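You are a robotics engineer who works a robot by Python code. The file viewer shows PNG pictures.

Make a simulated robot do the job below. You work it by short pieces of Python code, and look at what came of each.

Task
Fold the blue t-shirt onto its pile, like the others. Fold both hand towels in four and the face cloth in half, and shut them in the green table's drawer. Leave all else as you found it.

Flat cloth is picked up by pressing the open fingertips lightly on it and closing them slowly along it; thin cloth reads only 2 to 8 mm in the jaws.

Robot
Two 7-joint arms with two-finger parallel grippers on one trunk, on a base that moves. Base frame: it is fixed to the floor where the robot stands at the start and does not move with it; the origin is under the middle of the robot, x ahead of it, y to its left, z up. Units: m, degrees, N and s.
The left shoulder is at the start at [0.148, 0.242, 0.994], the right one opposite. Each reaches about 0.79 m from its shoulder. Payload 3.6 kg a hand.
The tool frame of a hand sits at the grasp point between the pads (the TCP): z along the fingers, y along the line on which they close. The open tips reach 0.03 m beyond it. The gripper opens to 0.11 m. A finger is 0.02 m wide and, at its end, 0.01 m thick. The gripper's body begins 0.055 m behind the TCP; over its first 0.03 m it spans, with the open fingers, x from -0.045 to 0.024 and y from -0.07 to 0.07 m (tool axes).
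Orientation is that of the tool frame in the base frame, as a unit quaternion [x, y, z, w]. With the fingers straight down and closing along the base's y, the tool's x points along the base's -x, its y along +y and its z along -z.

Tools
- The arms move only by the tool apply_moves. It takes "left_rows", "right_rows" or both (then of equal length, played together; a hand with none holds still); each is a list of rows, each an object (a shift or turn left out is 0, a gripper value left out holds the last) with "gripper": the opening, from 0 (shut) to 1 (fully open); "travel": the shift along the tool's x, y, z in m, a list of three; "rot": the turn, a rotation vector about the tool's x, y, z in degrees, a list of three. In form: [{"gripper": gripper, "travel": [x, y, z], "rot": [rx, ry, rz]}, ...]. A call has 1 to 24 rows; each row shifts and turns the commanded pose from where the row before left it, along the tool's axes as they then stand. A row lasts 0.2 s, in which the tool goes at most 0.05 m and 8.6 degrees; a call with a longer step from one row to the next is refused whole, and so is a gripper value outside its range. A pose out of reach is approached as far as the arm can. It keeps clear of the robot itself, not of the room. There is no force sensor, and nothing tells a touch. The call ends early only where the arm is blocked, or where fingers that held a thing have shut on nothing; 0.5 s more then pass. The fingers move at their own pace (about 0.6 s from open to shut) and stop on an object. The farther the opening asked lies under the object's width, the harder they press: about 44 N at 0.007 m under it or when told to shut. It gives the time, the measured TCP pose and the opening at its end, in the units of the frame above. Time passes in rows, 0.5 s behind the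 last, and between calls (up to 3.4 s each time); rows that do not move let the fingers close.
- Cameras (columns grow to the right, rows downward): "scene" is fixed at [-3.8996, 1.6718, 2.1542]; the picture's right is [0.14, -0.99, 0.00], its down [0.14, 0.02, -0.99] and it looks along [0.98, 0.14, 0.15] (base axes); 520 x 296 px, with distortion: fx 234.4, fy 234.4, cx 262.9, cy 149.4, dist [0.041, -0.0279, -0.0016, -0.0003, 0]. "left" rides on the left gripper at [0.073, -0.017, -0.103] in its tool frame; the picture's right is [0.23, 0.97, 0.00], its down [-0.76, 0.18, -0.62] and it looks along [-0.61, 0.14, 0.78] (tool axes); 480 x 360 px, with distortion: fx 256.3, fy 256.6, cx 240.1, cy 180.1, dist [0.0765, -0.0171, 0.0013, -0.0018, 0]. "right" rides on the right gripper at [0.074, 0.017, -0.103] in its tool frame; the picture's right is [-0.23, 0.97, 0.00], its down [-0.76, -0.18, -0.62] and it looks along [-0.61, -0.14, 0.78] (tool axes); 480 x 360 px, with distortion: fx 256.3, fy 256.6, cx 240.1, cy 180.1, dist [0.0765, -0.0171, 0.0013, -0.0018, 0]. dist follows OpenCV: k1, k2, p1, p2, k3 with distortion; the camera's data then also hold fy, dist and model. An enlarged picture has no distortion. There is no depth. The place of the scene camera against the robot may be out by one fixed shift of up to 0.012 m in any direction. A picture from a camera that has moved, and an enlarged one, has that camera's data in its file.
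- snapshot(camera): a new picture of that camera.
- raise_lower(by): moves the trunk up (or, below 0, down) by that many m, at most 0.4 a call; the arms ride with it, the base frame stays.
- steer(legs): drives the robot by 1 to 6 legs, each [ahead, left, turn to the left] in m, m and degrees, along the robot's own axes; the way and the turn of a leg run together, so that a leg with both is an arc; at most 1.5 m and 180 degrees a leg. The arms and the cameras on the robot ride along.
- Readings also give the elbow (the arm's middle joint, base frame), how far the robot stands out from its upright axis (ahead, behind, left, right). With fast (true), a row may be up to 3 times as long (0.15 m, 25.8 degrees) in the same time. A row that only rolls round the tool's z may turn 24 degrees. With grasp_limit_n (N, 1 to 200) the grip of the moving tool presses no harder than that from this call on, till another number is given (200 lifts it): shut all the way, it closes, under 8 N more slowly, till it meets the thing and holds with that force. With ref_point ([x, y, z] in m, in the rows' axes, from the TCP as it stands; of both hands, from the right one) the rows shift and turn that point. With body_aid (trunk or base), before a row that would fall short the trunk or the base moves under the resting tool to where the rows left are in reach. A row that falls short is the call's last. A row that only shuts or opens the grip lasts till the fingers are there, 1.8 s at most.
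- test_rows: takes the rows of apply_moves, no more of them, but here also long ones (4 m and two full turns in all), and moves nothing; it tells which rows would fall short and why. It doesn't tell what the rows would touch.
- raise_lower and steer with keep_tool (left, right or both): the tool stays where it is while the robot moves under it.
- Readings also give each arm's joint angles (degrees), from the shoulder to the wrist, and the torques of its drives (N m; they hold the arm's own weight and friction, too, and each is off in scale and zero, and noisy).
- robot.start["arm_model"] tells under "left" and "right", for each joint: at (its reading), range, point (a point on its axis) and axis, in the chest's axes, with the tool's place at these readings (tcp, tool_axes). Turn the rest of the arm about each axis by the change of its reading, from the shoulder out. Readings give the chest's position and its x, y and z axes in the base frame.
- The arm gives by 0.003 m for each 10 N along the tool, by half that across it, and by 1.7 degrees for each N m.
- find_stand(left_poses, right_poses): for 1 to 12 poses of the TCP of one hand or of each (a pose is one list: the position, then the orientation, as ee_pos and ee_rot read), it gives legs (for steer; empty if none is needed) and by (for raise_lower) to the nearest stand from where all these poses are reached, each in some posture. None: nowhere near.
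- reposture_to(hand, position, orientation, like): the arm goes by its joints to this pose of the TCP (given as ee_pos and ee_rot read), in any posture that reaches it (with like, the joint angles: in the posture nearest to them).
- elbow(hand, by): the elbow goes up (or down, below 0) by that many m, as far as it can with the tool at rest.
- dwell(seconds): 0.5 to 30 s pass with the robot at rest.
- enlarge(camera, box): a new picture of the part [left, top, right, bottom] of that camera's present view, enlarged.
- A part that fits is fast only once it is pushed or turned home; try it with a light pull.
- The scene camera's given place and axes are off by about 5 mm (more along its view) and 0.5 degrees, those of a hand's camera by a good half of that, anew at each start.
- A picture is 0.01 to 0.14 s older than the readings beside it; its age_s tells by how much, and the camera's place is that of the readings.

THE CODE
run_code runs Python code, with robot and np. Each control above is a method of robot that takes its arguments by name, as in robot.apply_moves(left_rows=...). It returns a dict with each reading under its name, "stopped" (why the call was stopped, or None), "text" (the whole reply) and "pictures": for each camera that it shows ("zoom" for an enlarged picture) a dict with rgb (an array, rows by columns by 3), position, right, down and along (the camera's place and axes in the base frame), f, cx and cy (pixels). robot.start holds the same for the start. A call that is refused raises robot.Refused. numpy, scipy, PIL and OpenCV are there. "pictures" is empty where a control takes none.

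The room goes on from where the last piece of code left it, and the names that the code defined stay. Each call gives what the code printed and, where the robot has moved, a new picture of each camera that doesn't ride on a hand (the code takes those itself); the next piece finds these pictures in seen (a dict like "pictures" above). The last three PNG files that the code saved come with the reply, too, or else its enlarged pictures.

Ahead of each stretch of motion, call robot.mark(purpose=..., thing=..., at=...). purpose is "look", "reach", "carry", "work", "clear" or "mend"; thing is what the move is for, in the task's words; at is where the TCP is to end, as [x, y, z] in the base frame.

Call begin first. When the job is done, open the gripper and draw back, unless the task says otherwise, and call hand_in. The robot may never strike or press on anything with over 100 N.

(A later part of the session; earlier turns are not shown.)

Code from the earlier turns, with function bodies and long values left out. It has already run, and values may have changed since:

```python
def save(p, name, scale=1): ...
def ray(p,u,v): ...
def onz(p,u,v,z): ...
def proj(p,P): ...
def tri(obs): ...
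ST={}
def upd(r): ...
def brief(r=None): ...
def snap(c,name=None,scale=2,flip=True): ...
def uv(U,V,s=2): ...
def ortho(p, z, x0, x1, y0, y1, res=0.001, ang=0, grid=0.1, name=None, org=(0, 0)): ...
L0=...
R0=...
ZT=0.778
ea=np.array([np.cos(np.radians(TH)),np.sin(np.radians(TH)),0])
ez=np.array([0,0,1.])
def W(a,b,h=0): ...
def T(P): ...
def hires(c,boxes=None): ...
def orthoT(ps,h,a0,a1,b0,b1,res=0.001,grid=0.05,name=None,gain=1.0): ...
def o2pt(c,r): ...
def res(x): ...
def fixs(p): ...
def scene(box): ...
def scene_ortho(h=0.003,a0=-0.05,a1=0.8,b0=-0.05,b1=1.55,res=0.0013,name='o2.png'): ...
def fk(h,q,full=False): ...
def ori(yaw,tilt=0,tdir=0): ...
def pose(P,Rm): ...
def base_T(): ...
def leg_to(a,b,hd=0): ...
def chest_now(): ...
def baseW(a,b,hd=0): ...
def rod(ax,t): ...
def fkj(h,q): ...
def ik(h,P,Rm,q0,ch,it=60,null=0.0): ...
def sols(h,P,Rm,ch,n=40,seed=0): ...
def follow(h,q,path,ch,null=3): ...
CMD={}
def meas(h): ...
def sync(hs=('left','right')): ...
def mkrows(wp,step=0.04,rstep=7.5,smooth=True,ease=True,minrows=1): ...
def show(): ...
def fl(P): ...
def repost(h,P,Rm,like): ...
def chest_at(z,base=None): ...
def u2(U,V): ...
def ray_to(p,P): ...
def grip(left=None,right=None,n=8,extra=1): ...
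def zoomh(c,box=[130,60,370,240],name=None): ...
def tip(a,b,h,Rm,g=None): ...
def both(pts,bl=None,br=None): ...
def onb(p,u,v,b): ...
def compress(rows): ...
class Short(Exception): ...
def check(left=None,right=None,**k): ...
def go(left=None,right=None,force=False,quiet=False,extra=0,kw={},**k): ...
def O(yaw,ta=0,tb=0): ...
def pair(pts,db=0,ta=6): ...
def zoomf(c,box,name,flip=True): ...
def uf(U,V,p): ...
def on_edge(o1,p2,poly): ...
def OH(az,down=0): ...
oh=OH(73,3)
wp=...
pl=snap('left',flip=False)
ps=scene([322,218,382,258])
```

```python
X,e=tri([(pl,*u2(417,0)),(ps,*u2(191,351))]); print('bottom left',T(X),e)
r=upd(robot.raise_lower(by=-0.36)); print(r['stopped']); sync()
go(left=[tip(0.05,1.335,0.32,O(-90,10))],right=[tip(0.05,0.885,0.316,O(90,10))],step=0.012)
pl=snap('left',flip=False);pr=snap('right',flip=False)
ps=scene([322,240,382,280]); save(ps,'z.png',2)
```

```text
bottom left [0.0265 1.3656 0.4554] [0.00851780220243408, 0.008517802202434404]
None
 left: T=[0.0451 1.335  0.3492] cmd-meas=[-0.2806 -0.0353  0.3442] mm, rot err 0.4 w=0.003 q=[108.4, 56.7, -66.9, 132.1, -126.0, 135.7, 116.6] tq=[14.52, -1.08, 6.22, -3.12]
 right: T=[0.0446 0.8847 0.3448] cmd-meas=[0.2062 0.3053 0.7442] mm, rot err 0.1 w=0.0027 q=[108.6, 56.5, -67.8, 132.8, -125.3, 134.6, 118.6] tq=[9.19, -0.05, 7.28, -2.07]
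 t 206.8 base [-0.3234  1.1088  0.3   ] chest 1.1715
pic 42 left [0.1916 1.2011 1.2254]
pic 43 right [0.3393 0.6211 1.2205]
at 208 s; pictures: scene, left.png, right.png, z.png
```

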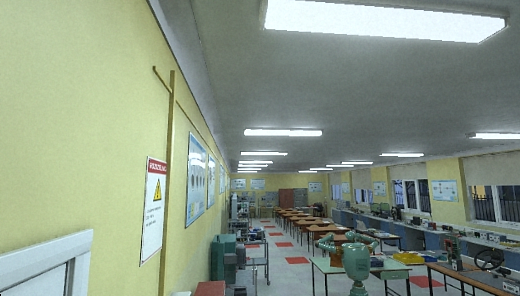

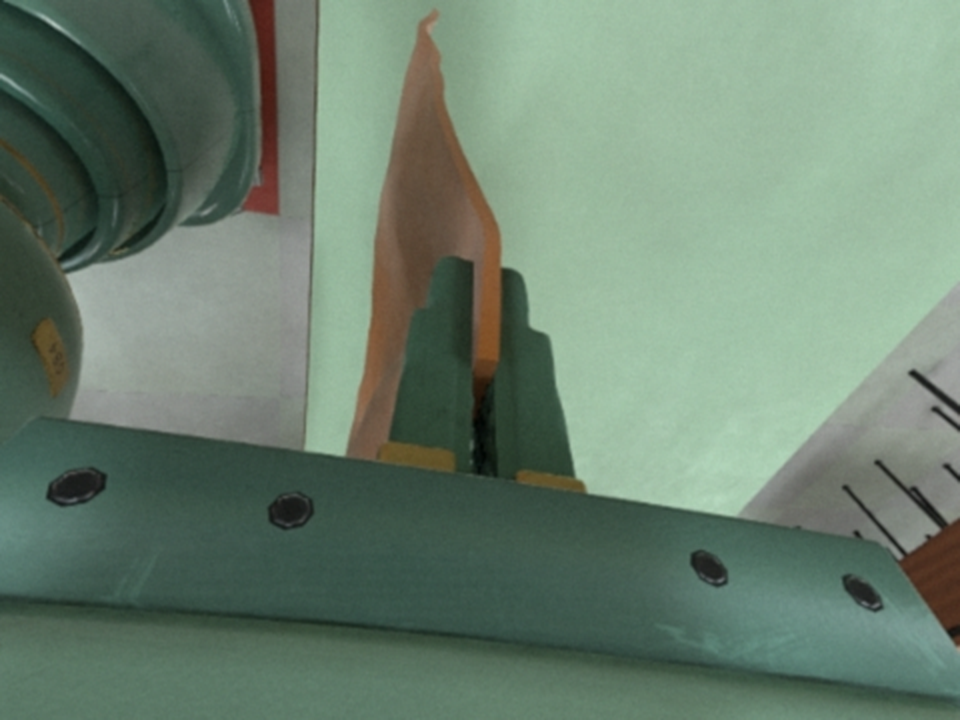

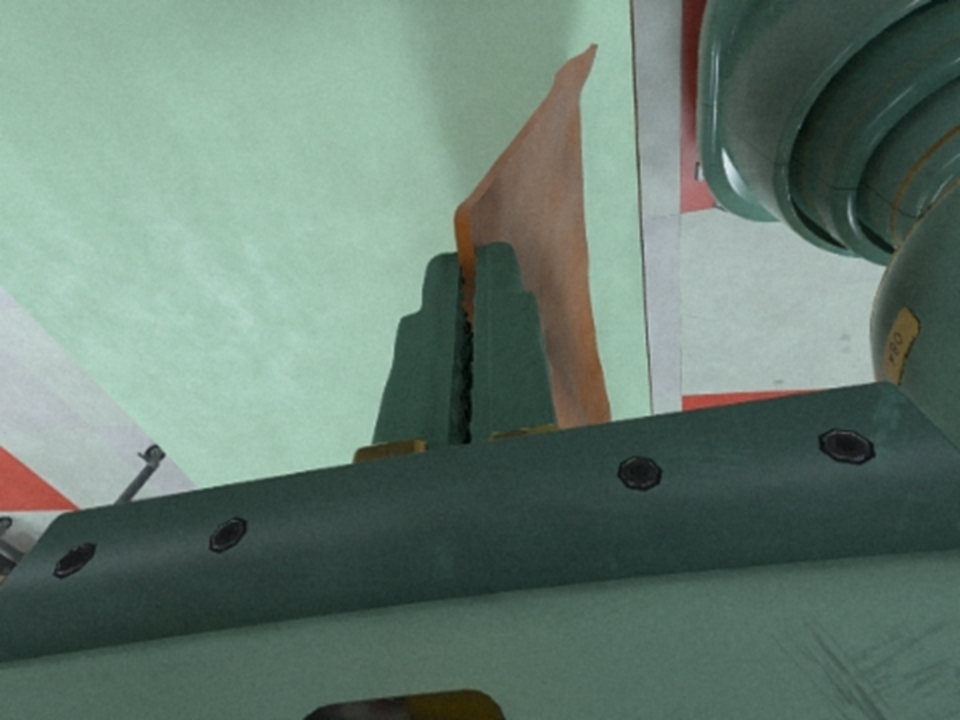

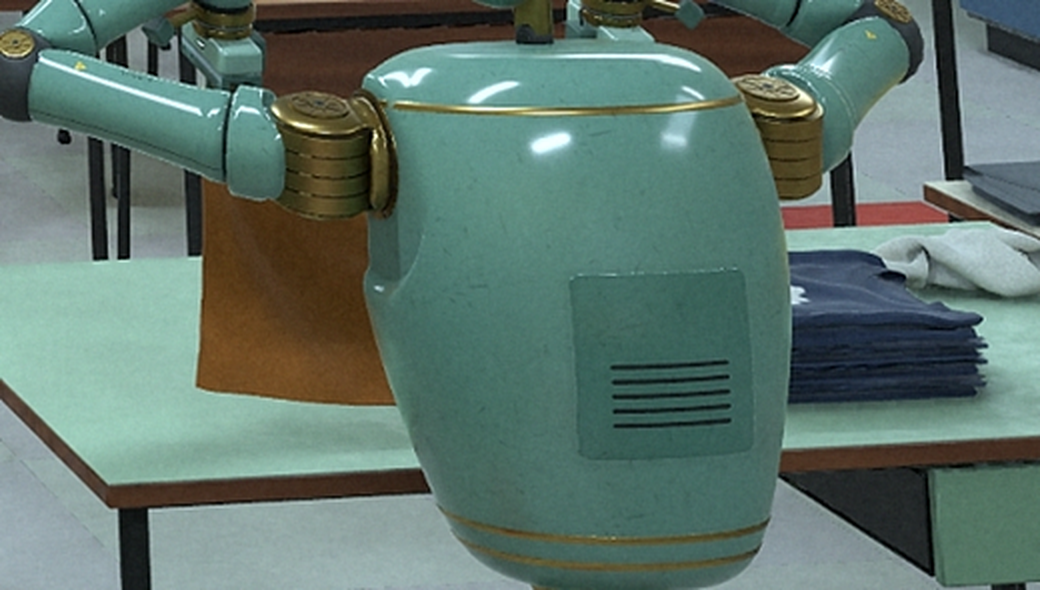

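```python
bL,bR=1.344,0.876
robot.mark(purpose='work',thing='orange hand towel',at=fl(W(0.33,bL,0.11)))
go(**both([(0.065,0.27,10),(0.14,0.19,10),(0.24,0.125,12),(0.33,0.10,14)]),step=0.028)
pl=snap('left',flip=False);pr=snap('right',flip=False)
ps=scene([322,252,372,280]); save(ps,'z.png',2)
```

```text
left: T=[0.3236 1.3443 0.1323] cmd-meas=[-0.8116 -0.3046  0.8089] mm, rot err 0.0 w=0.003 q=[84.0, 31.0, -76.1, 67.9, -140.8, 94.4, 97.4] tq=[24.51, 1.42, 6.87, 1.37]
 right: T=[0.3218 0.8759 0.1278] cmd-meas=[0.9394 0.0771 1.3089] mm, rot err 0.2 w=0.0027 q=[83.9, 31.4, -77.1, 68.8, -140.4, 93.9, 98.9] tq=[17.38, 3.0, 8.49, 1.62]
 t 211.5 base [-0.3234  1.1087  0.3   ] chest 1.1715
pic 44 left [0.4537 1.2771 1.0062]
pic 45 right [0.6042 0.6788 1.0016]
at 212 s; pictures: scene, left.png, right.png, z.png
```

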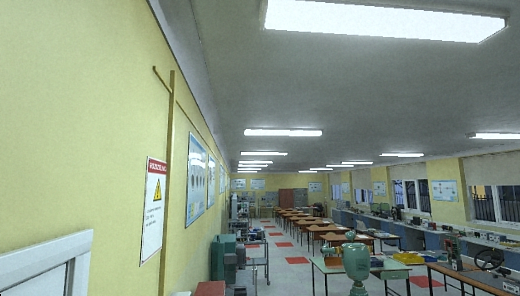

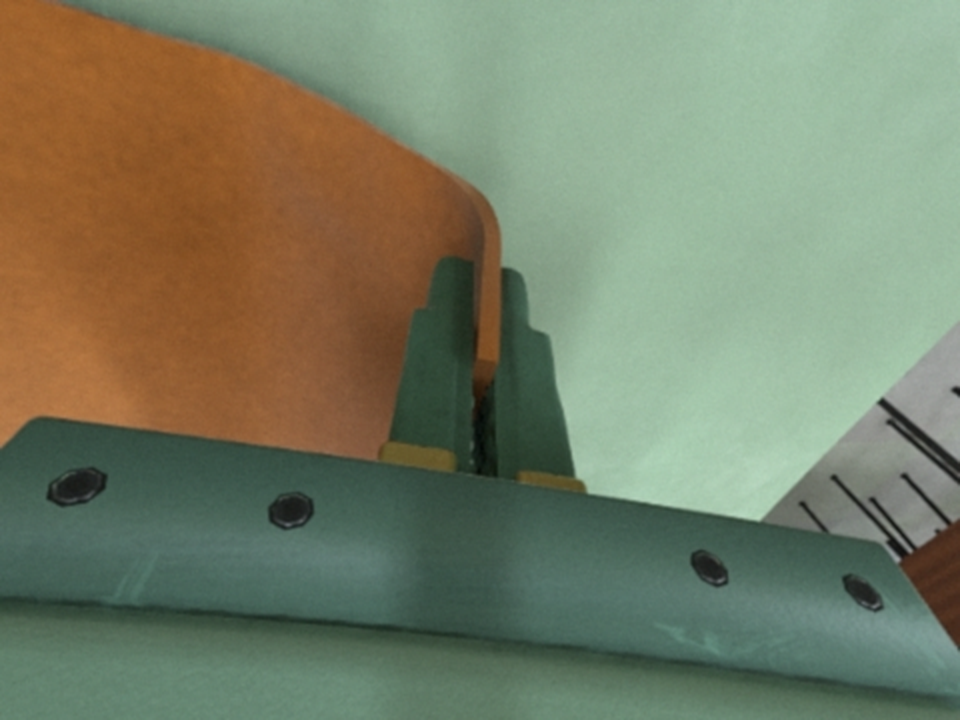

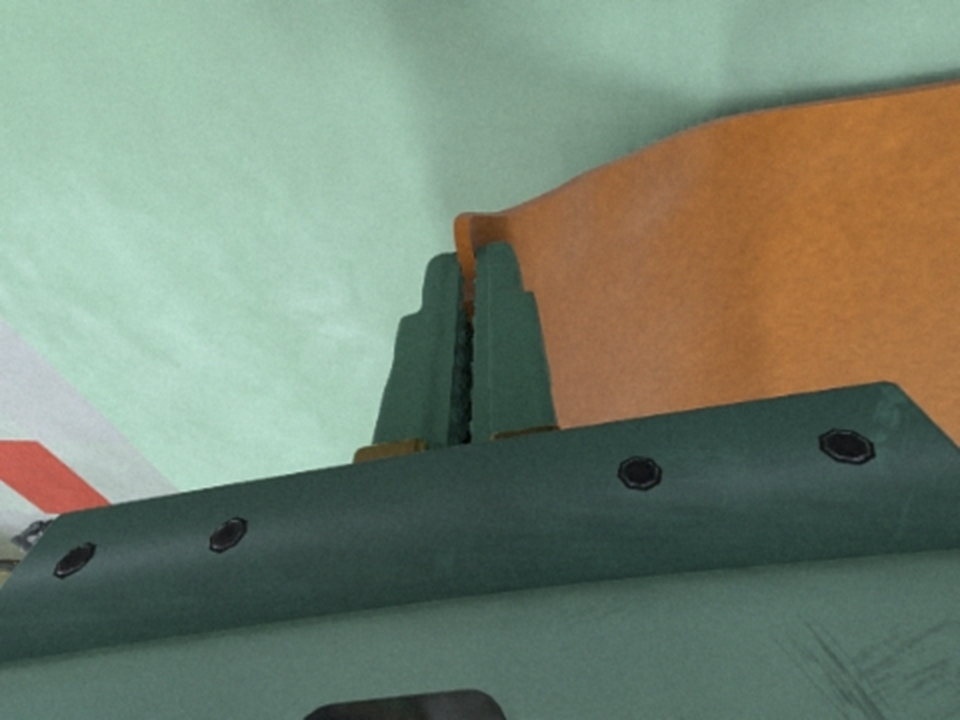

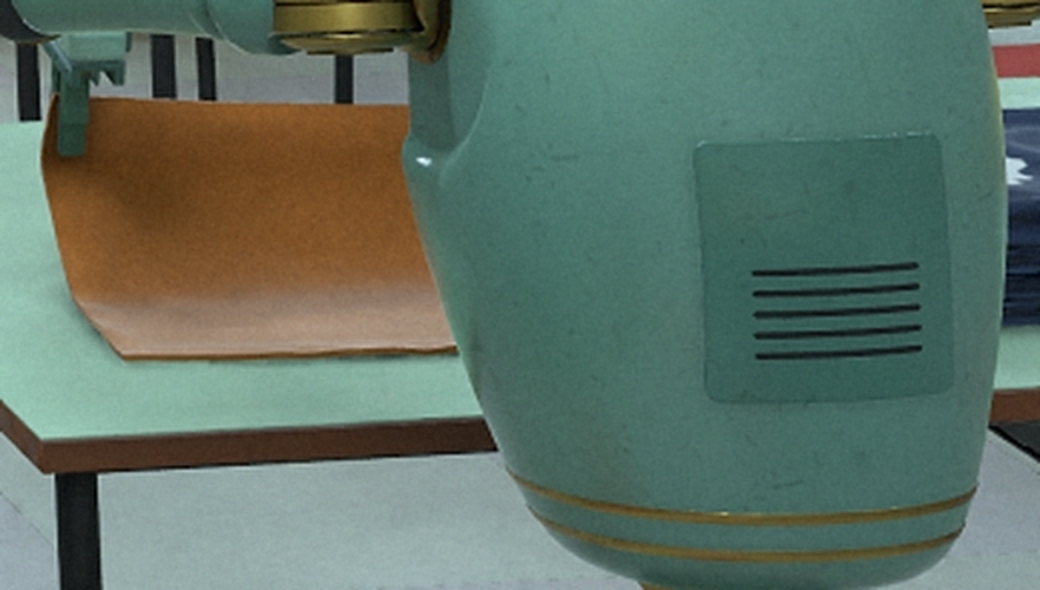

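```python
go(**both([(0.325,0.065,14),(0.28,0.06,20),(0.215,0.06,28)]),step=0.02)
pl=snap('left',flip=False);pr=snap('right',flip=False)
ps=scene([322,252,372,280]); save(ps,'z.png',2)
```

```text
left: T=[0.2022 1.3438 0.0902] cmd-meas=[-1.2954  0.246   0.2884] mm, rot err 0.2 w=0.003 q=[69.2, 51.6, -77.3, 112.3, -161.3, 86.2, 128.6] tq=[17.46, 2.94, 7.85, 2.01]
 right: T=[0.1999 0.876  0.0853] cmd-meas=[ 1.0115 -0.0287  1.1884] mm, rot err 0.4 w=0.0027 q=[69.4, 51.6, -78.7, 112.7, -161.9, 86.0, 130.6] tq=[11.8, 4.23, 9.04, 1.47]
 t 214.6 base [-0.3234  1.1087  0.3   ] chest 1.1706
pic 46 left [0.3149 1.2418 0.9508]
pic 47 right [0.4646 0.6438 0.9458]
at 215 s; pictures: scene, left.png, right.png, z.png
```

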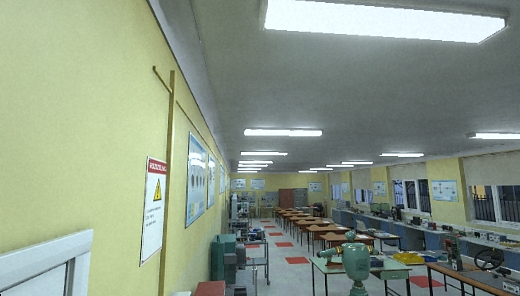

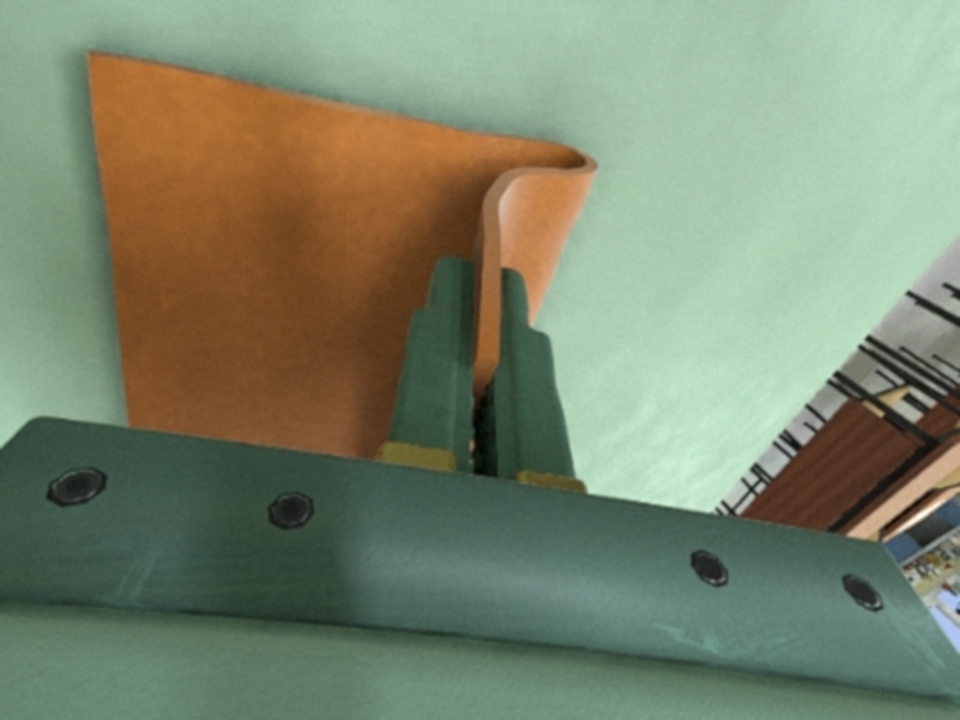

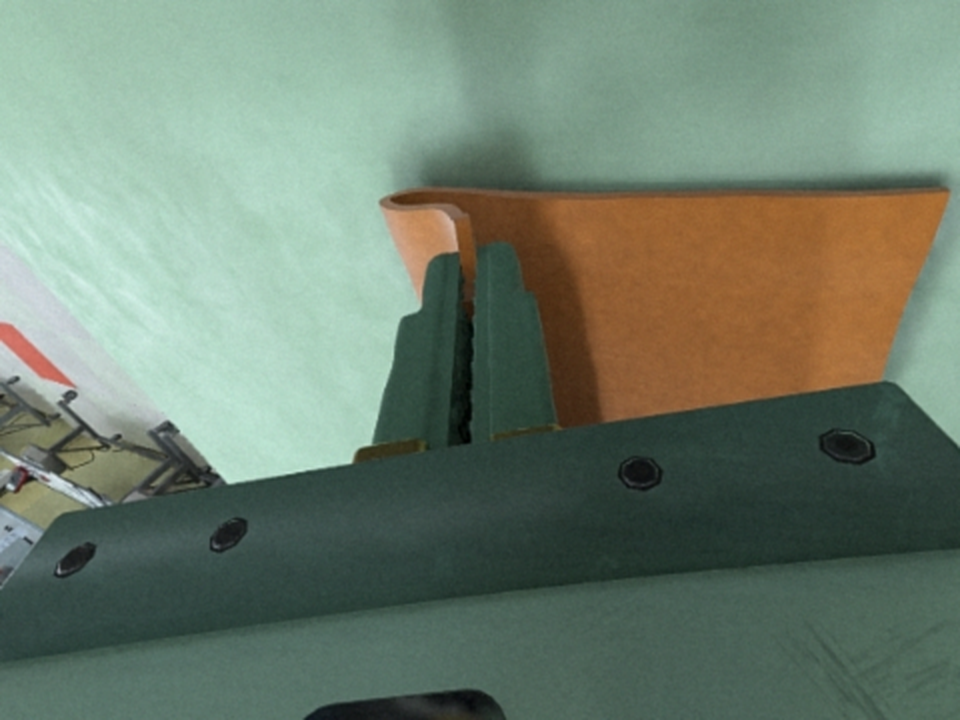

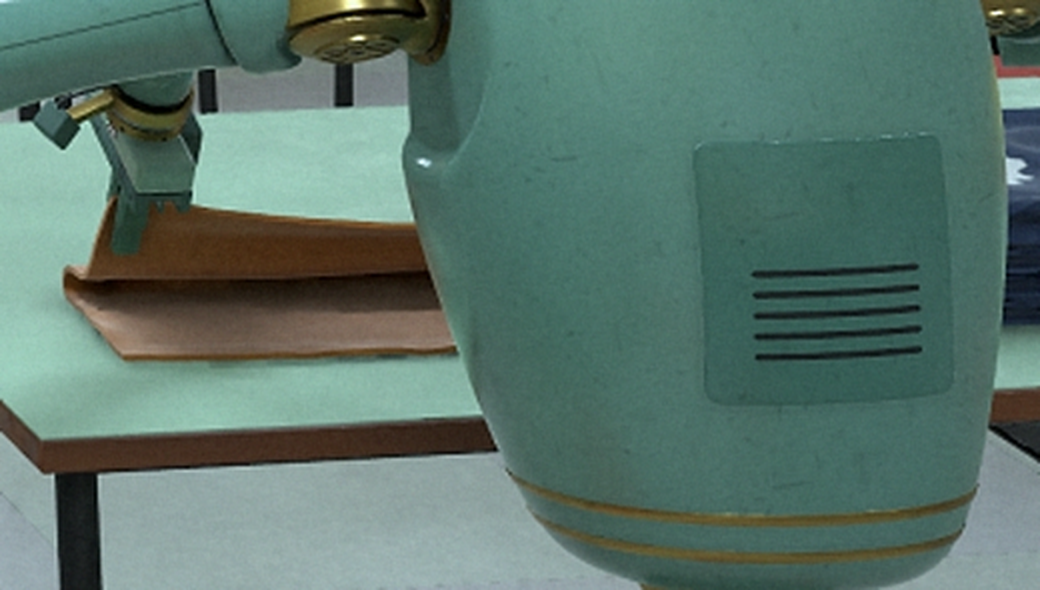

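```python
def in_jaw(h,p,u,v):
    P,Rm=meas(h); o,d=ray(p,u,v); n=Rm.apply([0,1,0]); t=((P-o)@n)/(d@n); return Rm.inv().apply(o+t*d-P)
print('lower corners',T(onz(pl,*u2(89,52),ZT+0.004)),T(onz(pr,*u2(948,189),ZT+0.004)))
print('near edge',T(onz(pl,*u2(128,425),ZT+0.004)),T(onz(pr,*u2(885,378),ZT+0.004)))
zl=zoomh('left',[190,70,310,220],'left.png'); zr=zoomh('right',[180,70,300,220],'right.png')
print(in_jaw('left',pl,*u2(487,360)),in_jaw('left',pl,*u2(492,255)),in_jaw('right',pr,*u2(467,315)),in_jaw('right',pr,*u2(463,225)))
print('fold',onb(pl,*u2(596,166),1.36),onb(pr,*u2(381,203),0.858))
```

```text
lower corners [0.1317 1.3742 0.004 ] [0.1079 0.8778 0.004 ]
near edge [0.1193 1.2479 0.004 ] [0.1077 0.9414 0.004 ]
[ 0.0054 -0.     -0.0143] [0.0125 0.     0.022 ] [ 0.0141  0.     -0.0086] [0.0211 0.     0.0231]
fold [0.2938 1.36   0.0127] [0.2548 0.858  0.0445]
at 215 s; pictures: left.png, right.png
```

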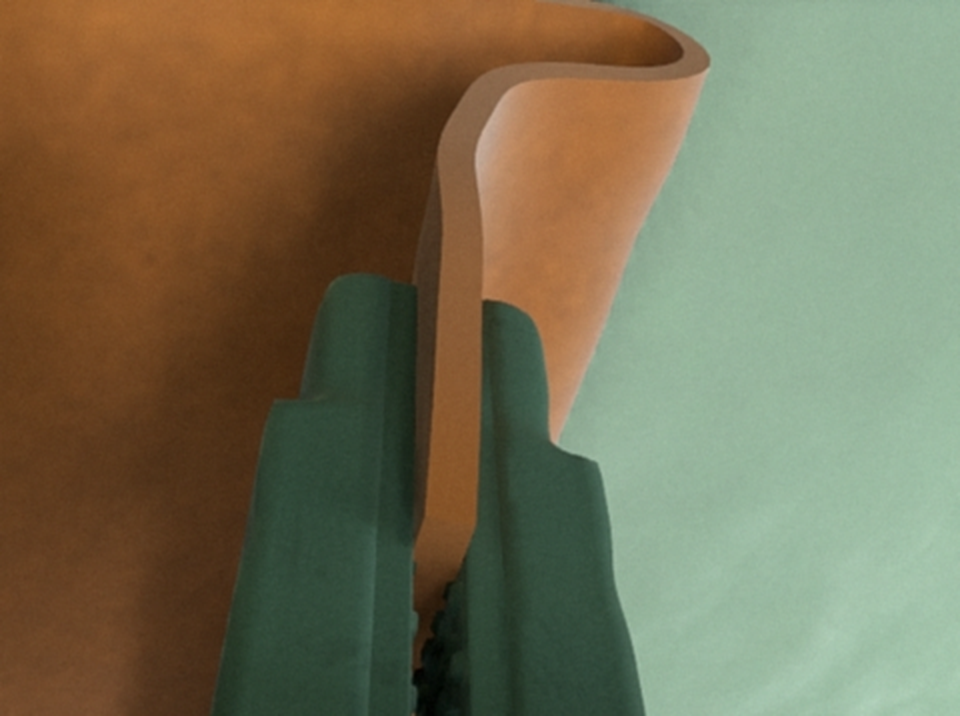

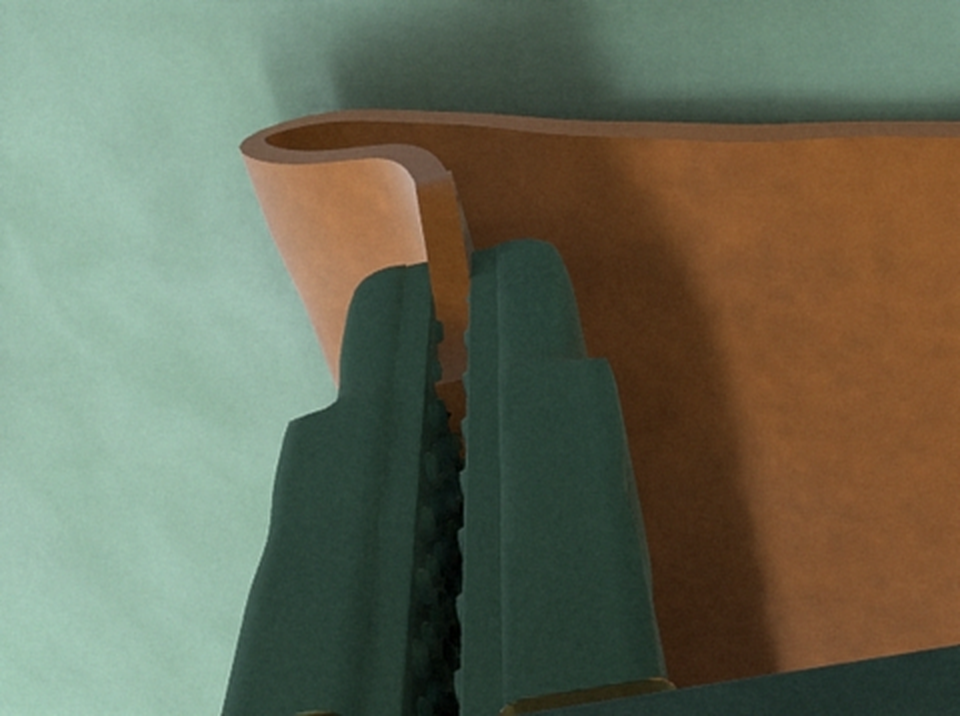

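```python
def two(pts,L,Rr,dh=0.003):
    return dict(left=[tip(L[0]+da,L[1],h+dh,ori(-90,t)) for da,h,t in pts],right=[tip(Rr[0]+da,Rr[1],h,ori(90,t)) for da,h,t in pts])
Lt,Rt=(0.171,1.356),(0.143,0.890)
for t in (38,32,26):
    res_=check(**two([(0.02,0.04,t),(0,0.019,t),(-0.025,0.019,t-4),(-0.045,0.03,t-10),(-0.03,0.12,10)],Lt,Rt)); print(t,res_)
    if 'every row' in res_: break
go(**two([(0.02,0.04,t),(0,0.019,t)],Lt,Rt),step=0.018)
grip(0.17,0.17,n=1,extra=0)
robot.mark(purpose='clear',thing='orange hand towel',at=fl(W(0.14,1.356,0.15)))
go(**two([(-0.025,0.019,t-4),(-0.045,0.03,t-10),(-0.02,0.13,8)],Lt,Rt),step=0.025)
pl=snap('left',flip=False);pr=snap('right',flip=False)
ps=scene([322,252,372,280]); save(ps,'z.png',2)
```

```text
38 left hand would fall short: row 2, 3 (row 2: joint 5 at its end (1 is at the shoulder); short by 0.009 m and 2.0 degrees; another posture of the arm reaches the last pose; with body_aid the robot looks for a place from which the rows are in reach)
right hand would fall short: row 2, 3 (row 2: joint 5, 7 at its end (1 is at the shoulder); short by 0.018 m and 3.0 degrees; another posture of the arm reaches the last pose; with body_aid the robot looks for a place from which the rows are in reach)
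32 right hand would fall short: row 2, 3 (row 2: joint 5, 7 at its end (1 is at the shoulder); short by 0.007 m and 1.0 degrees; another posture of the arm reaches the last pose; with body_aid the robot looks for a place from which the rows are in reach)
26 every row is in reach
 left: T=[0.159  1.3564 0.0489] cmd-meas=[-1.1544 -0.4409  0.0638] mm, rot err 0.4 w=0.003 q=[66.6, 56.1, -83.7, 116.8, -163.7, 81.0, 136.0] tq=[14.79, 3.55, 6.85, 2.66]
 right: T=[0.129  0.8907 0.0452] cmd-meas=[ 0.8204 -0.6622  0.7638] mm, rot err 0.3 w=0.0027 q=[90.2, 50.7, -115.5, 122.7, -163.7, 75.8, 159.5] tq=[11.16, 1.13, 7.67, 1.28]
 t 217.2 base [-0.3234  1.1087  0.3   ] chest 1.17
 left: T=[0.1588 1.3566 0.0484] cmd-meas=[-0.985  -0.5869  0.5638] mm, rot err 0.4 w=0.019 q=[66.5, 56.1, -83.6, 116.8, -163.7, 80.9, 136.0] tq=[15.14, 2.05, 6.61, 3.36]
 right: T=[0.1287 0.8897 0.0451] cmd-meas=[1.1627 0.2827 0.8638] mm, rot err 0.3 w=0.0187 q=[90.2, 50.8, -115.4, 122.7, -163.6, 75.8, 159.4] tq=[11.36, 1.4, 7.92, 2.52]
 t 217.7 base [-0.3234  1.1087  0.3   ] chest 1.17
 left: T=[0.1479 1.3557 0.1622] cmd-meas=[-1.0683  0.255   0.508 ] mm, rot err 0.2 w=0.019 q=[85.5, 54.9, -80.5, 115.2, -138.5, 106.2, 115.9] tq=[16.43, 1.07, 7.65, 1.23]
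 right: T=[0.1182 0.8903 0.159 ] cmd-meas=[ 0.6145 -0.3051  0.708 ] mm, rot err 0.4 w=0.0187 q=[106.7, 52.4, -107.2, 122.2, -126.2, 89.7, 135.1] tq=[12.03, -0.36, 9.04, 0.62]
 t 219.6 base [-0.3234  1.1087  0.3   ] chest 1.1711
pic 48 left [0.2902 1.2475 1.0398]
pic 49 right [0.413  0.6453 1.036 ]
at 220 s; pictures: scene, left.png, right.png, z.png
```

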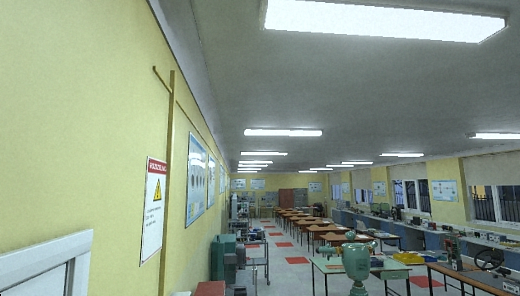

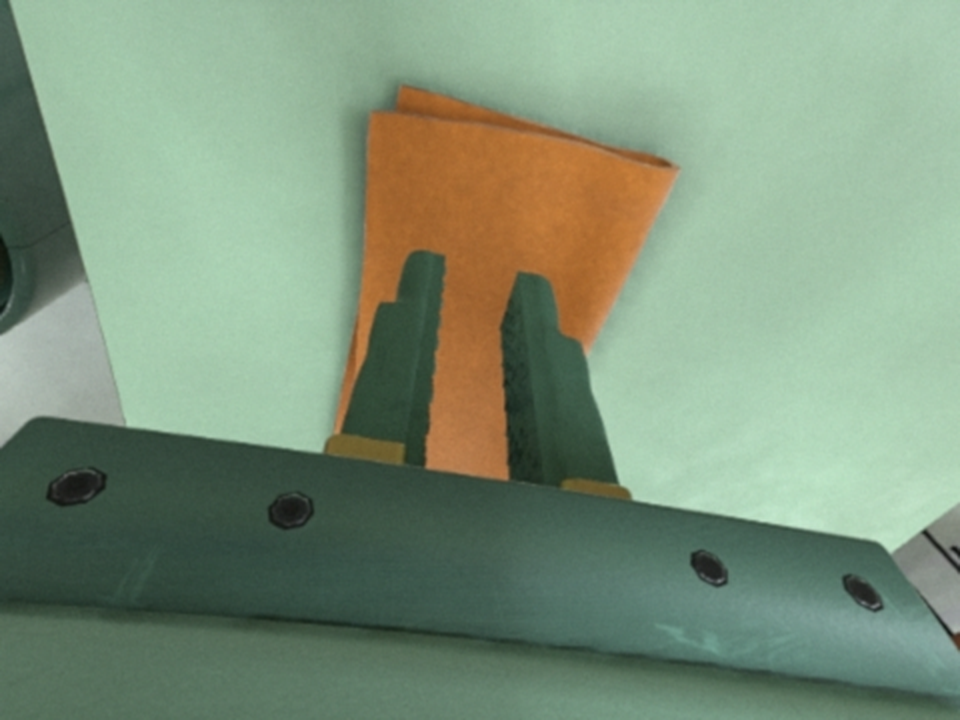

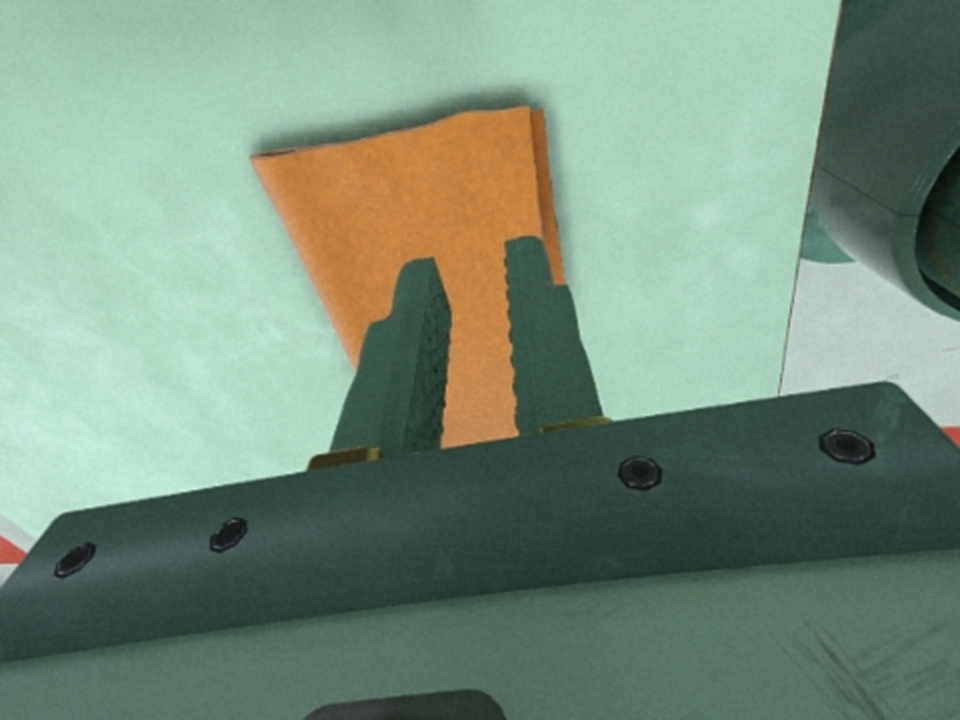

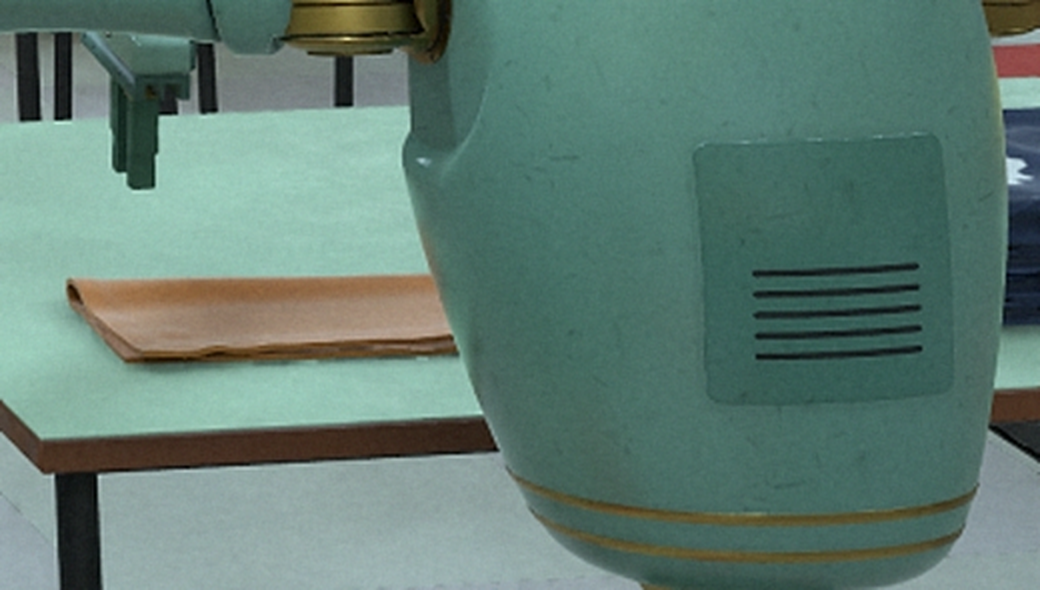

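```python
cL=[T(onz(pl,*u2(*p),ZT+h)) for p,h in[((400,86),0.004),((370,112),0.008),((679,167),0.01)]]
cR=[T(onz(pr,*u2(*p),ZT+h)) for p,h in[((543,110),0.004),((528,106),0.008),((251,156),0.01)]]
print(cL,cR)
ctr=(np.mean(cL[:2],0)+cL[2]+np.mean(cR[:2],0)+cR[2])/4; print(ctr, np.degrees(np.arctan2(cL[2][0]-cR[2][0],cL[2][1]-cR[2][1])))
robot.mark(purpose='reach',thing='orange hand towel',at=fl(W(ctr[0],ctr[1],0.035)))
oq=O(-182.5)
wp=dict(left=[tip(0.18,1.22,0.12,O(-140),0.45),tip(ctr[0]+0.004,ctr[1],0.06,oq,0.66),tip(ctr[0]+0.004,ctr[1],0.025,oq),tip(ctr[0]+0.004,ctr[1],0.003,oq)],
        right=[tip(0.11,0.84,0.19,O(90,12),0.35),tip(0.10,0.80,0.22,O(90,20),0.5),tip(0.10,0.80,0.22,O(90,20)),tip(0.10,0.80,0.22,O(90,20))])
go(**wp,step=0.03)
zoomh('left',[60,0,420,270])
```

```text
[array([0.1283, 1.3734, 0.004 ]), array([0.1165, 1.3613, 0.008 ]), array([0.2719, 1.3666, 0.01  ])] [array([0.1072, 0.8793, 0.004 ]), array([0.1131, 0.8754, 0.008 ]), array([0.2522, 0.8713, 0.01  ])]
[0.1891 1.1206 0.008 ] 2.2762330302926395
 left: T=[0.1951 1.1209 0.0383] cmd-meas=[-1.9766 -0.2353 -5.3   ] mm, rot err 0.4 w=0.071 q=[84.4, 7.4, -98.3, 70.7, -127.7, 90.0, 36.7] tq=[14.17, -1.1, 2.69, 0.65]
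 right: T=[0.0883 0.8002 0.2478] cmd-meas=[ 1.4489 -0.1912  0.3908] mm, rot err 0.1 w=0.0538 q=[122.0, 76.6, -106.2, 135.9, -128.6, 96.2, 121.2] tq=[7.81, -3.23, 8.63, -0.63]
 t 223.3 base [-0.3234  1.1088  0.3   ] chest 1.1707
at 223 s; pictures: scene, left.png
```

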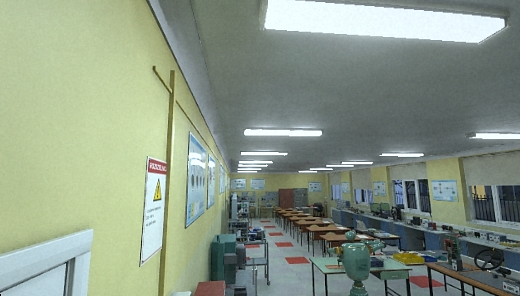

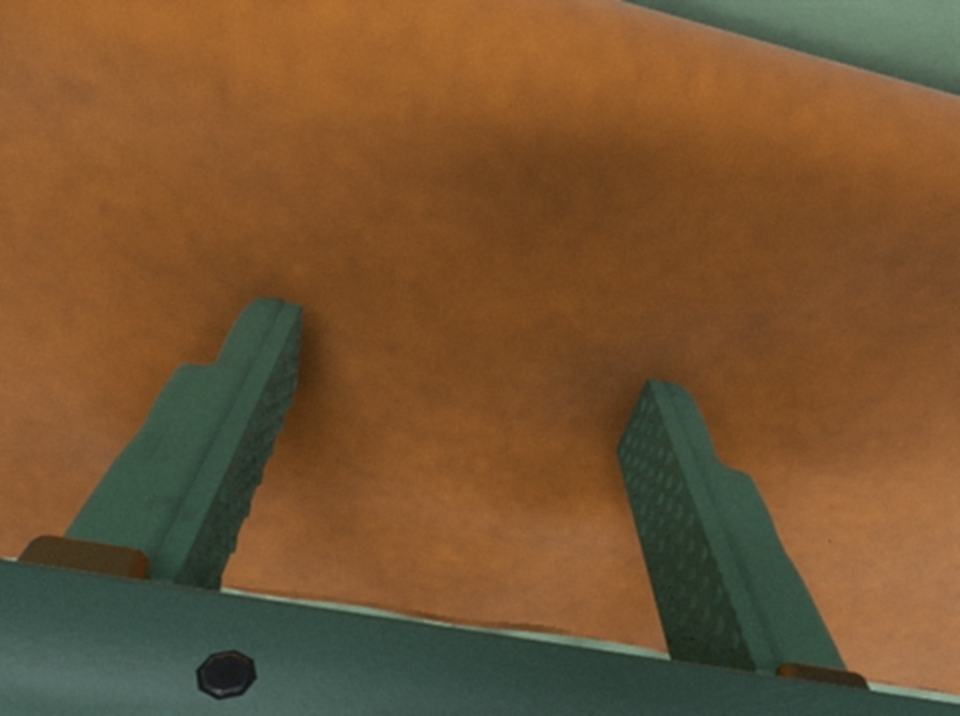

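```python
go(left=[(CMD['left'][0]+ez*0.002,None,0)],minrows=10,ease=False,extra=2)
zoomh('left',[60,0,420,270])
ps=scene([322,252,372,280]); save(ps,'z.png',2)
```

```text
left: T=[0.1949 1.1207 0.0388] cmd-meas=[-1.7337 -0.0905 -3.8   ] mm, rot err 0.4 w=0.0088 q=[84.5, 7.6, -98.3, 70.9, -127.6, 89.9, 36.7] tq=[15.68, -0.35, 3.14, 0.18]
 right: T=[0.088  0.7999 0.2478] cmd-meas=[1.7409 0.1475 0.3908] mm, rot err 0.0 w=0.0538 q=[122.1, 76.6, -106.2, 136.0, -128.6, 96.2, 121.2] tq=[7.58, -2.71, 7.85, -0.9]
 t 227.9 base [-0.3234  1.1087  0.2   ] chest 1.1706
at 228 s; pictures: scene, left.png, z.png
```

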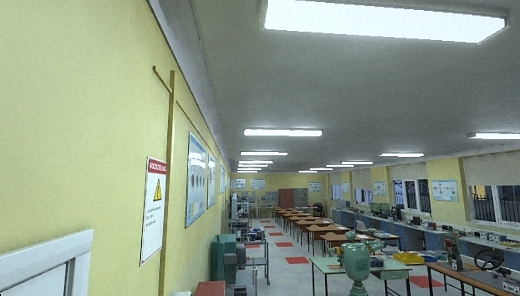

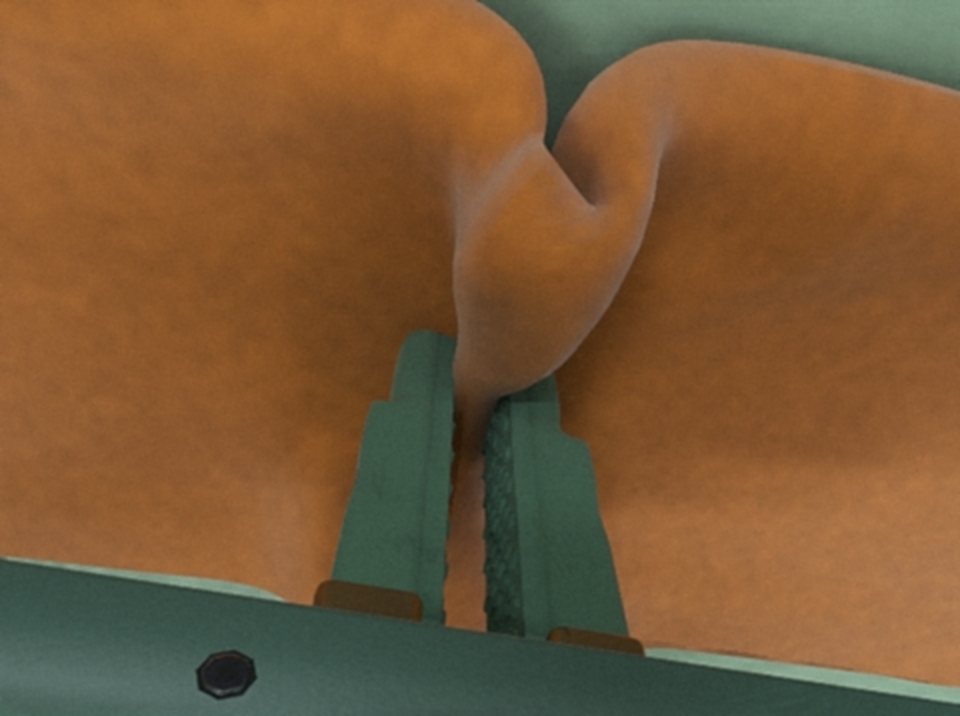

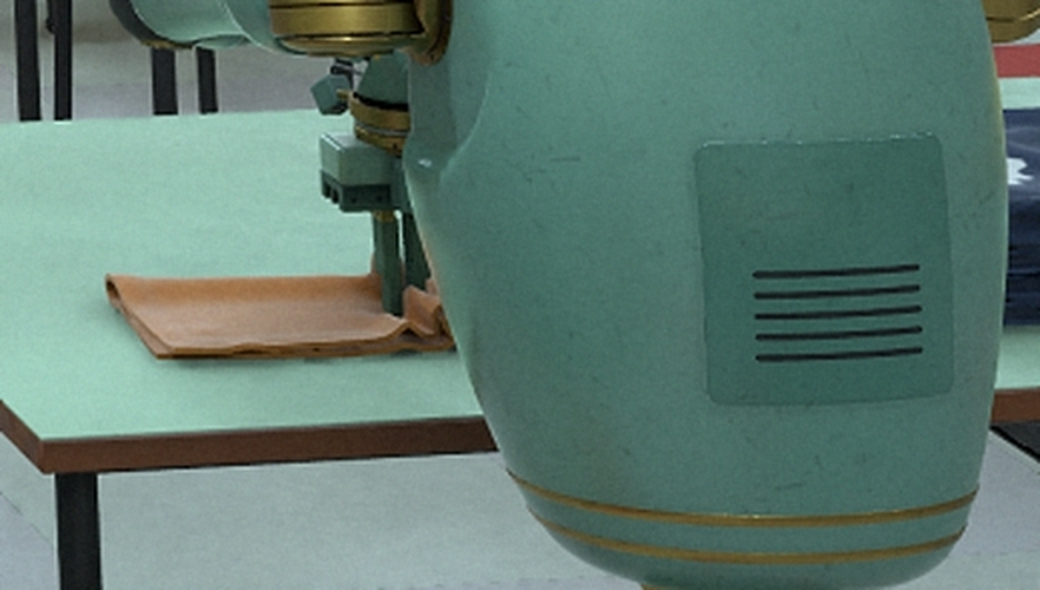

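```python
robot.mark(purpose='work',thing='orange hand towel',at=fl(W(0.14,1.27,0.37)))
go(left=[tip(0.19,1.125,0.12,oq),tip(0.18,1.16,0.26,O(-175)),tip(0.14,1.27,0.34,O(-150,8))],step=0.03)
snap('left',flip=False)
ps=scene([325,240,365,275]); save(ps,'z.png',2)
pd=scene([370,266,410,289]); save(pd,'z2.png',2)
```

```text
left: T=[0.136  1.2706 0.3697] cmd-meas=[-0.2073 -0.5516  0.008 ] mm, rot err 0.3 w=0.0082 q=[121.0, 39.6, -85.3, 107.5, -118.5, 123.0, 56.6] tq=[18.93, -1.38, 7.24, -3.59]
 right: T=[0.0888 0.8003 0.2474] cmd-meas=[ 0.9151 -0.2625  0.7908] mm, rot err 0.1 w=0.0538 q=[122.1, 76.7, -106.2, 136.0, -128.5, 96.3, 121.1] tq=[8.11, -3.27, 7.99, -0.14]
 t 231.4 base [-0.3234  1.1087  0.2   ] chest 1.1702
pic 50 left [0.3746 1.1587 1.257 ]
at 232 s; pictures: scene, left.png, z.png, z2.png
```

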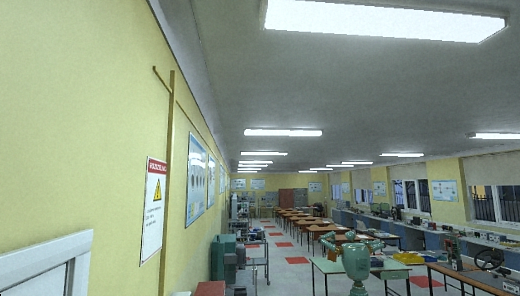

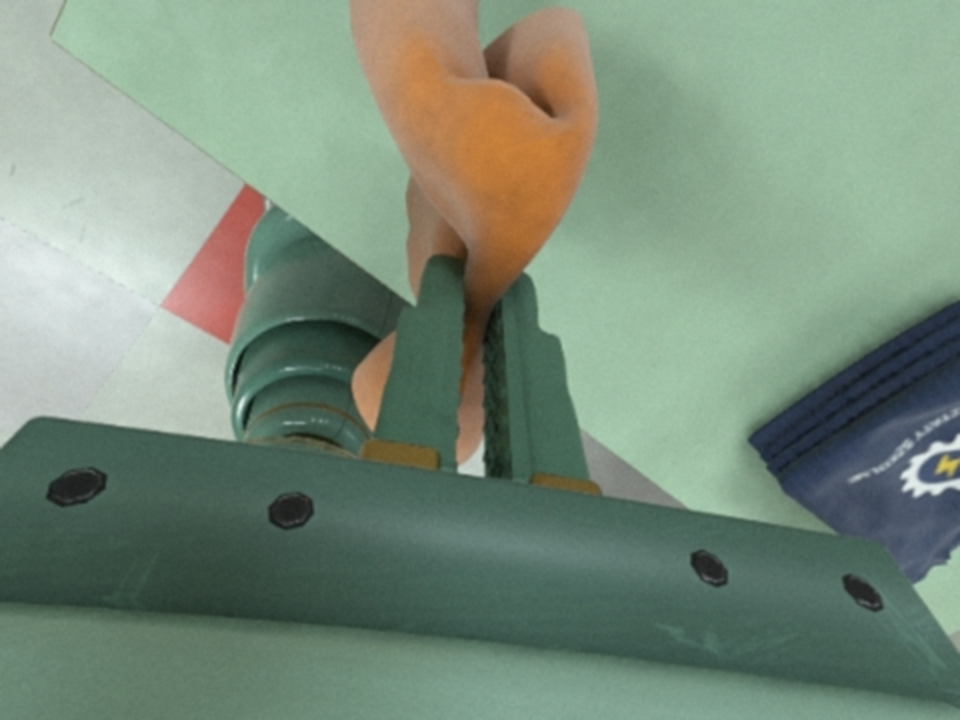

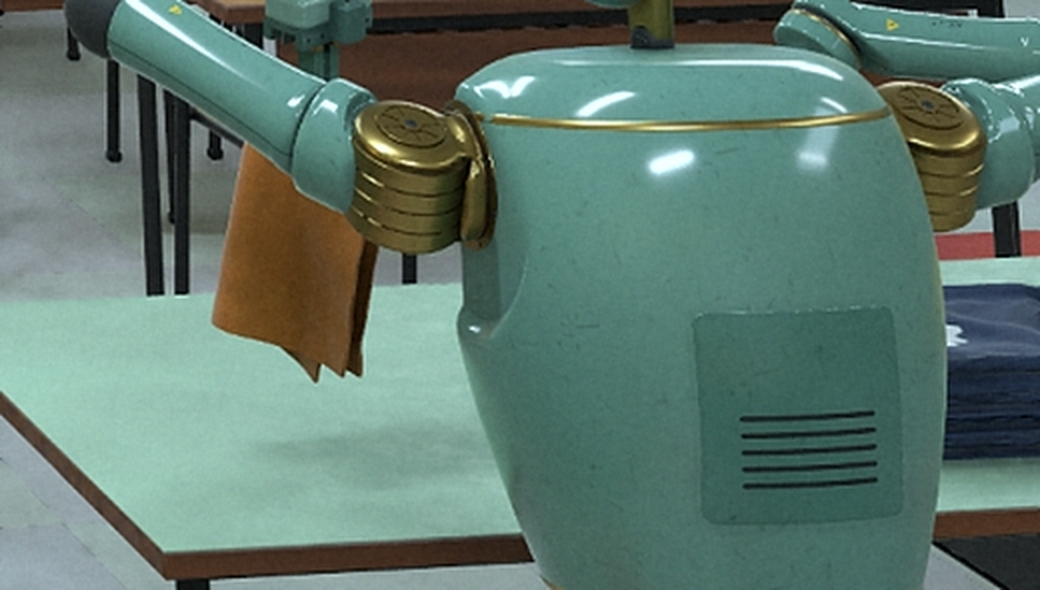

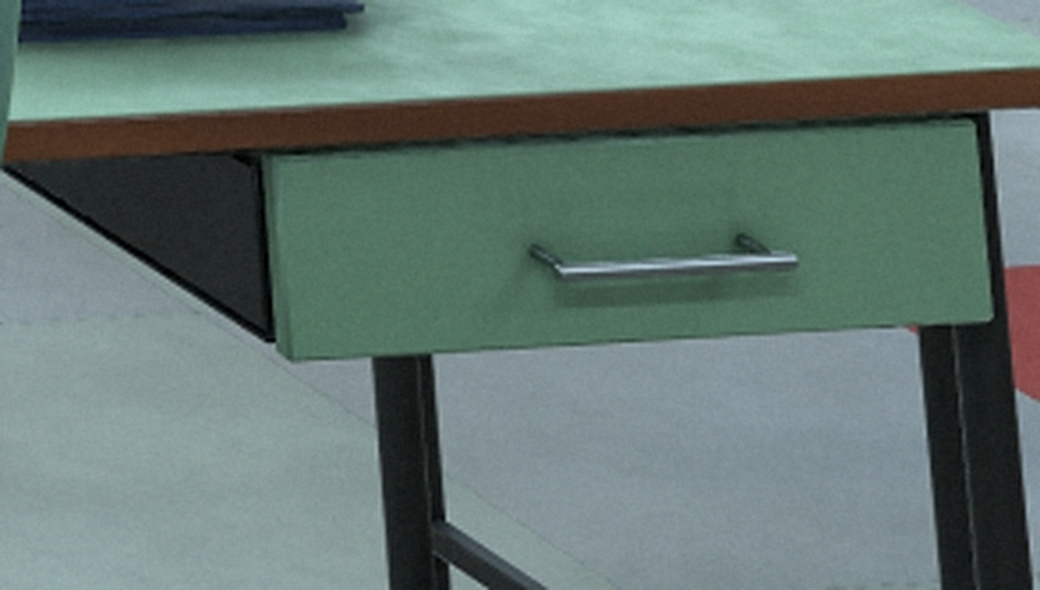

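```python
for nm,o in dict(rend=[(R0,*u2(735,22)),(pd,*u2(797,260))],rpost=[(R0,*u2(774,102)),(pd,*u2(743,238))],lpost=[(L0,*u2(131,33)),(pd,*u2(537,250))],br=[(R0,*u2(433,232)),(pd,*u2(993,320))],bl=[(L0,*u2(572,16)),(pd,*u2(292,361))]).items():
    X,e=tri(o); print(nm,T(X),e)
def ona(p,u,v,a):
    o,d=ray(p,u,v); t=(a-T(o)[0])/(d@ea); return T(o+t*d)
for px in[(275,156),(975,119),(292,361),(993,320)]: print(ona(pd,*u2(*px),0.02))
for px in[(558,271),(797,260)]: print(ona(pd,*u2(*px),-0.025))
```

```text
rend [-0.0353  0.2381 -0.0952] [0.00040998719351289923, 0.0004099871935131853]
rpost [ 0.0004  0.2479 -0.0948] [0.0012979970043219117, 0.0012979970043215977]
lpost [ 0.001   0.3887 -0.0943] [0.00046863320309995925, 0.0004686332031000183]
br [ 0.0046  0.0792 -0.1528] [0.0010601845282242621, 0.001060184528224382]
bl [ 0.0019  0.5599 -0.1516] [0.0006450961888827046, 0.0006450961888821873]
[ 0.02    0.5489 -0.0375]
[ 0.02    0.0688 -0.0378]
[ 0.02    0.5482 -0.1591]
[ 0.02    0.0693 -0.1587]
[-0.025   0.3932 -0.0975]
[-0.025   0.2315 -0.0989]
at 232 s; pictures: none, as the robot has not moved
```

```python
for zc,ba,bb in((1.10,-0.68,0.42),(1.17,-0.66,0.42),(1.06,-0.70,0.42)):
    c=chest_at(zc,baseW(ba,bb,0)); print(zc,ba,bb)
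    for tl in (60,70):
        oh_=O(90,tl); q=np.array(ST['right_joint angles'])
        p0=W(ba+0.41,bb-0.31,0.25+zc-1.17)
        f=follow('right',q,[(p0,O(90,20)),(W(-0.14,0.318,-0.04),oh_),(W(-0.048,0.318,-0.09),oh_),(W(-0.38,0.318,-0.09),oh_)],c); print('  right',tl,[(x[0],x[1]) for x in f])
    q=np.array(ST['left_joint angles'])
    f=follow('left',q,[(W(ba+0.46,bb+0.16,0.37+zc-1.17),O(-150,8)),(W(-0.25,0.44,0.12),O(-90,0)),(W(-0.08,0.44,-0.10),O(-90,5))],c); print('  left',[(x[0],x[1]) for x in f])
```

```text
1.1 -0.68 0.42
  right 60 [(0.119, array([ 104.,   17., -125.,   98., -158.,   72.,  170.])), (0.111, array([  91.,   10., -123.,   67., -158.,   54.,  170.])), (0.216, array([  96.,   -6., -127.,  110., -158.,  113.,  170.]))]
  right 70 [(0.168, array([ 103.,   20., -122.,   96., -155.,   68.,  163.])), (0.16, array([  88.,    8., -119.,   58., -155.,   48.,  163.])), (0.267, array([  98.,  -13., -125.,  103., -155.,  119.,  163.]))]
  left [(0.0, array([ 103.,   18.,  -91.,  110., -125.,  108.,  147.])), (0.0, array([  82.,   -1., -101.,   46., -125.,   77.,  121.]))]
1.17 -0.66 0.42
  right 60 [(0.136, array([  90.,   10., -128.,   80., -153.,   62.,  170.])), (0.125, array([  63.,  -12., -123.,   11., -153.,   28.,  170.])), (0.297, array([  41.,  -12., -127.,   11., -153.,   32.,  170.]))]
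  right 70 [(0.168, array([  90.,    5., -130.,   76., -157.,   68.,  170.])), (0.157, array([  62.,  -16., -123.,    8., -162.,   38.,  170.])), (0.444, array([  19.,  -16.,  -88.,    8., -162.,   28.,  170.]))]
  left [(0.0, array([  91.,   17.,  -96.,  106., -132.,  102.,  148.])), (0.008, array([  69.,  -13., -100.,   17., -119.,   66.,  108.]))]
1.06 -0.7 0.42
  right 60 [(0.117, array([ 108.,   25., -118.,  104., -157.,   74.,  162.])), (0.111, array([  97.,   17., -116.,   75., -157.,   57.,  162.])), (0.223, array([ 103.,   -3., -122.,  113., -157.,  116.,  162.]))]
  right 70 [(0.155, array([ 115.,   17., -125.,  102., -154.,   75.,  168.])), (0.148, array([ 100.,    9., -125.,   70., -154.,   56.,  168.])), (0.244, array([ 109.,  -21., -130.,  109., -154.,  128.,  168.]))]
  left [(0.0, array([ 111.,   18.,  -89.,  109., -121.,  111.,  145.])), (0.0, array([  90.,    2., -101.,   53., -124.,   81.,  122.]))]
at 232 s; pictures: none, as the robot has not moved
```

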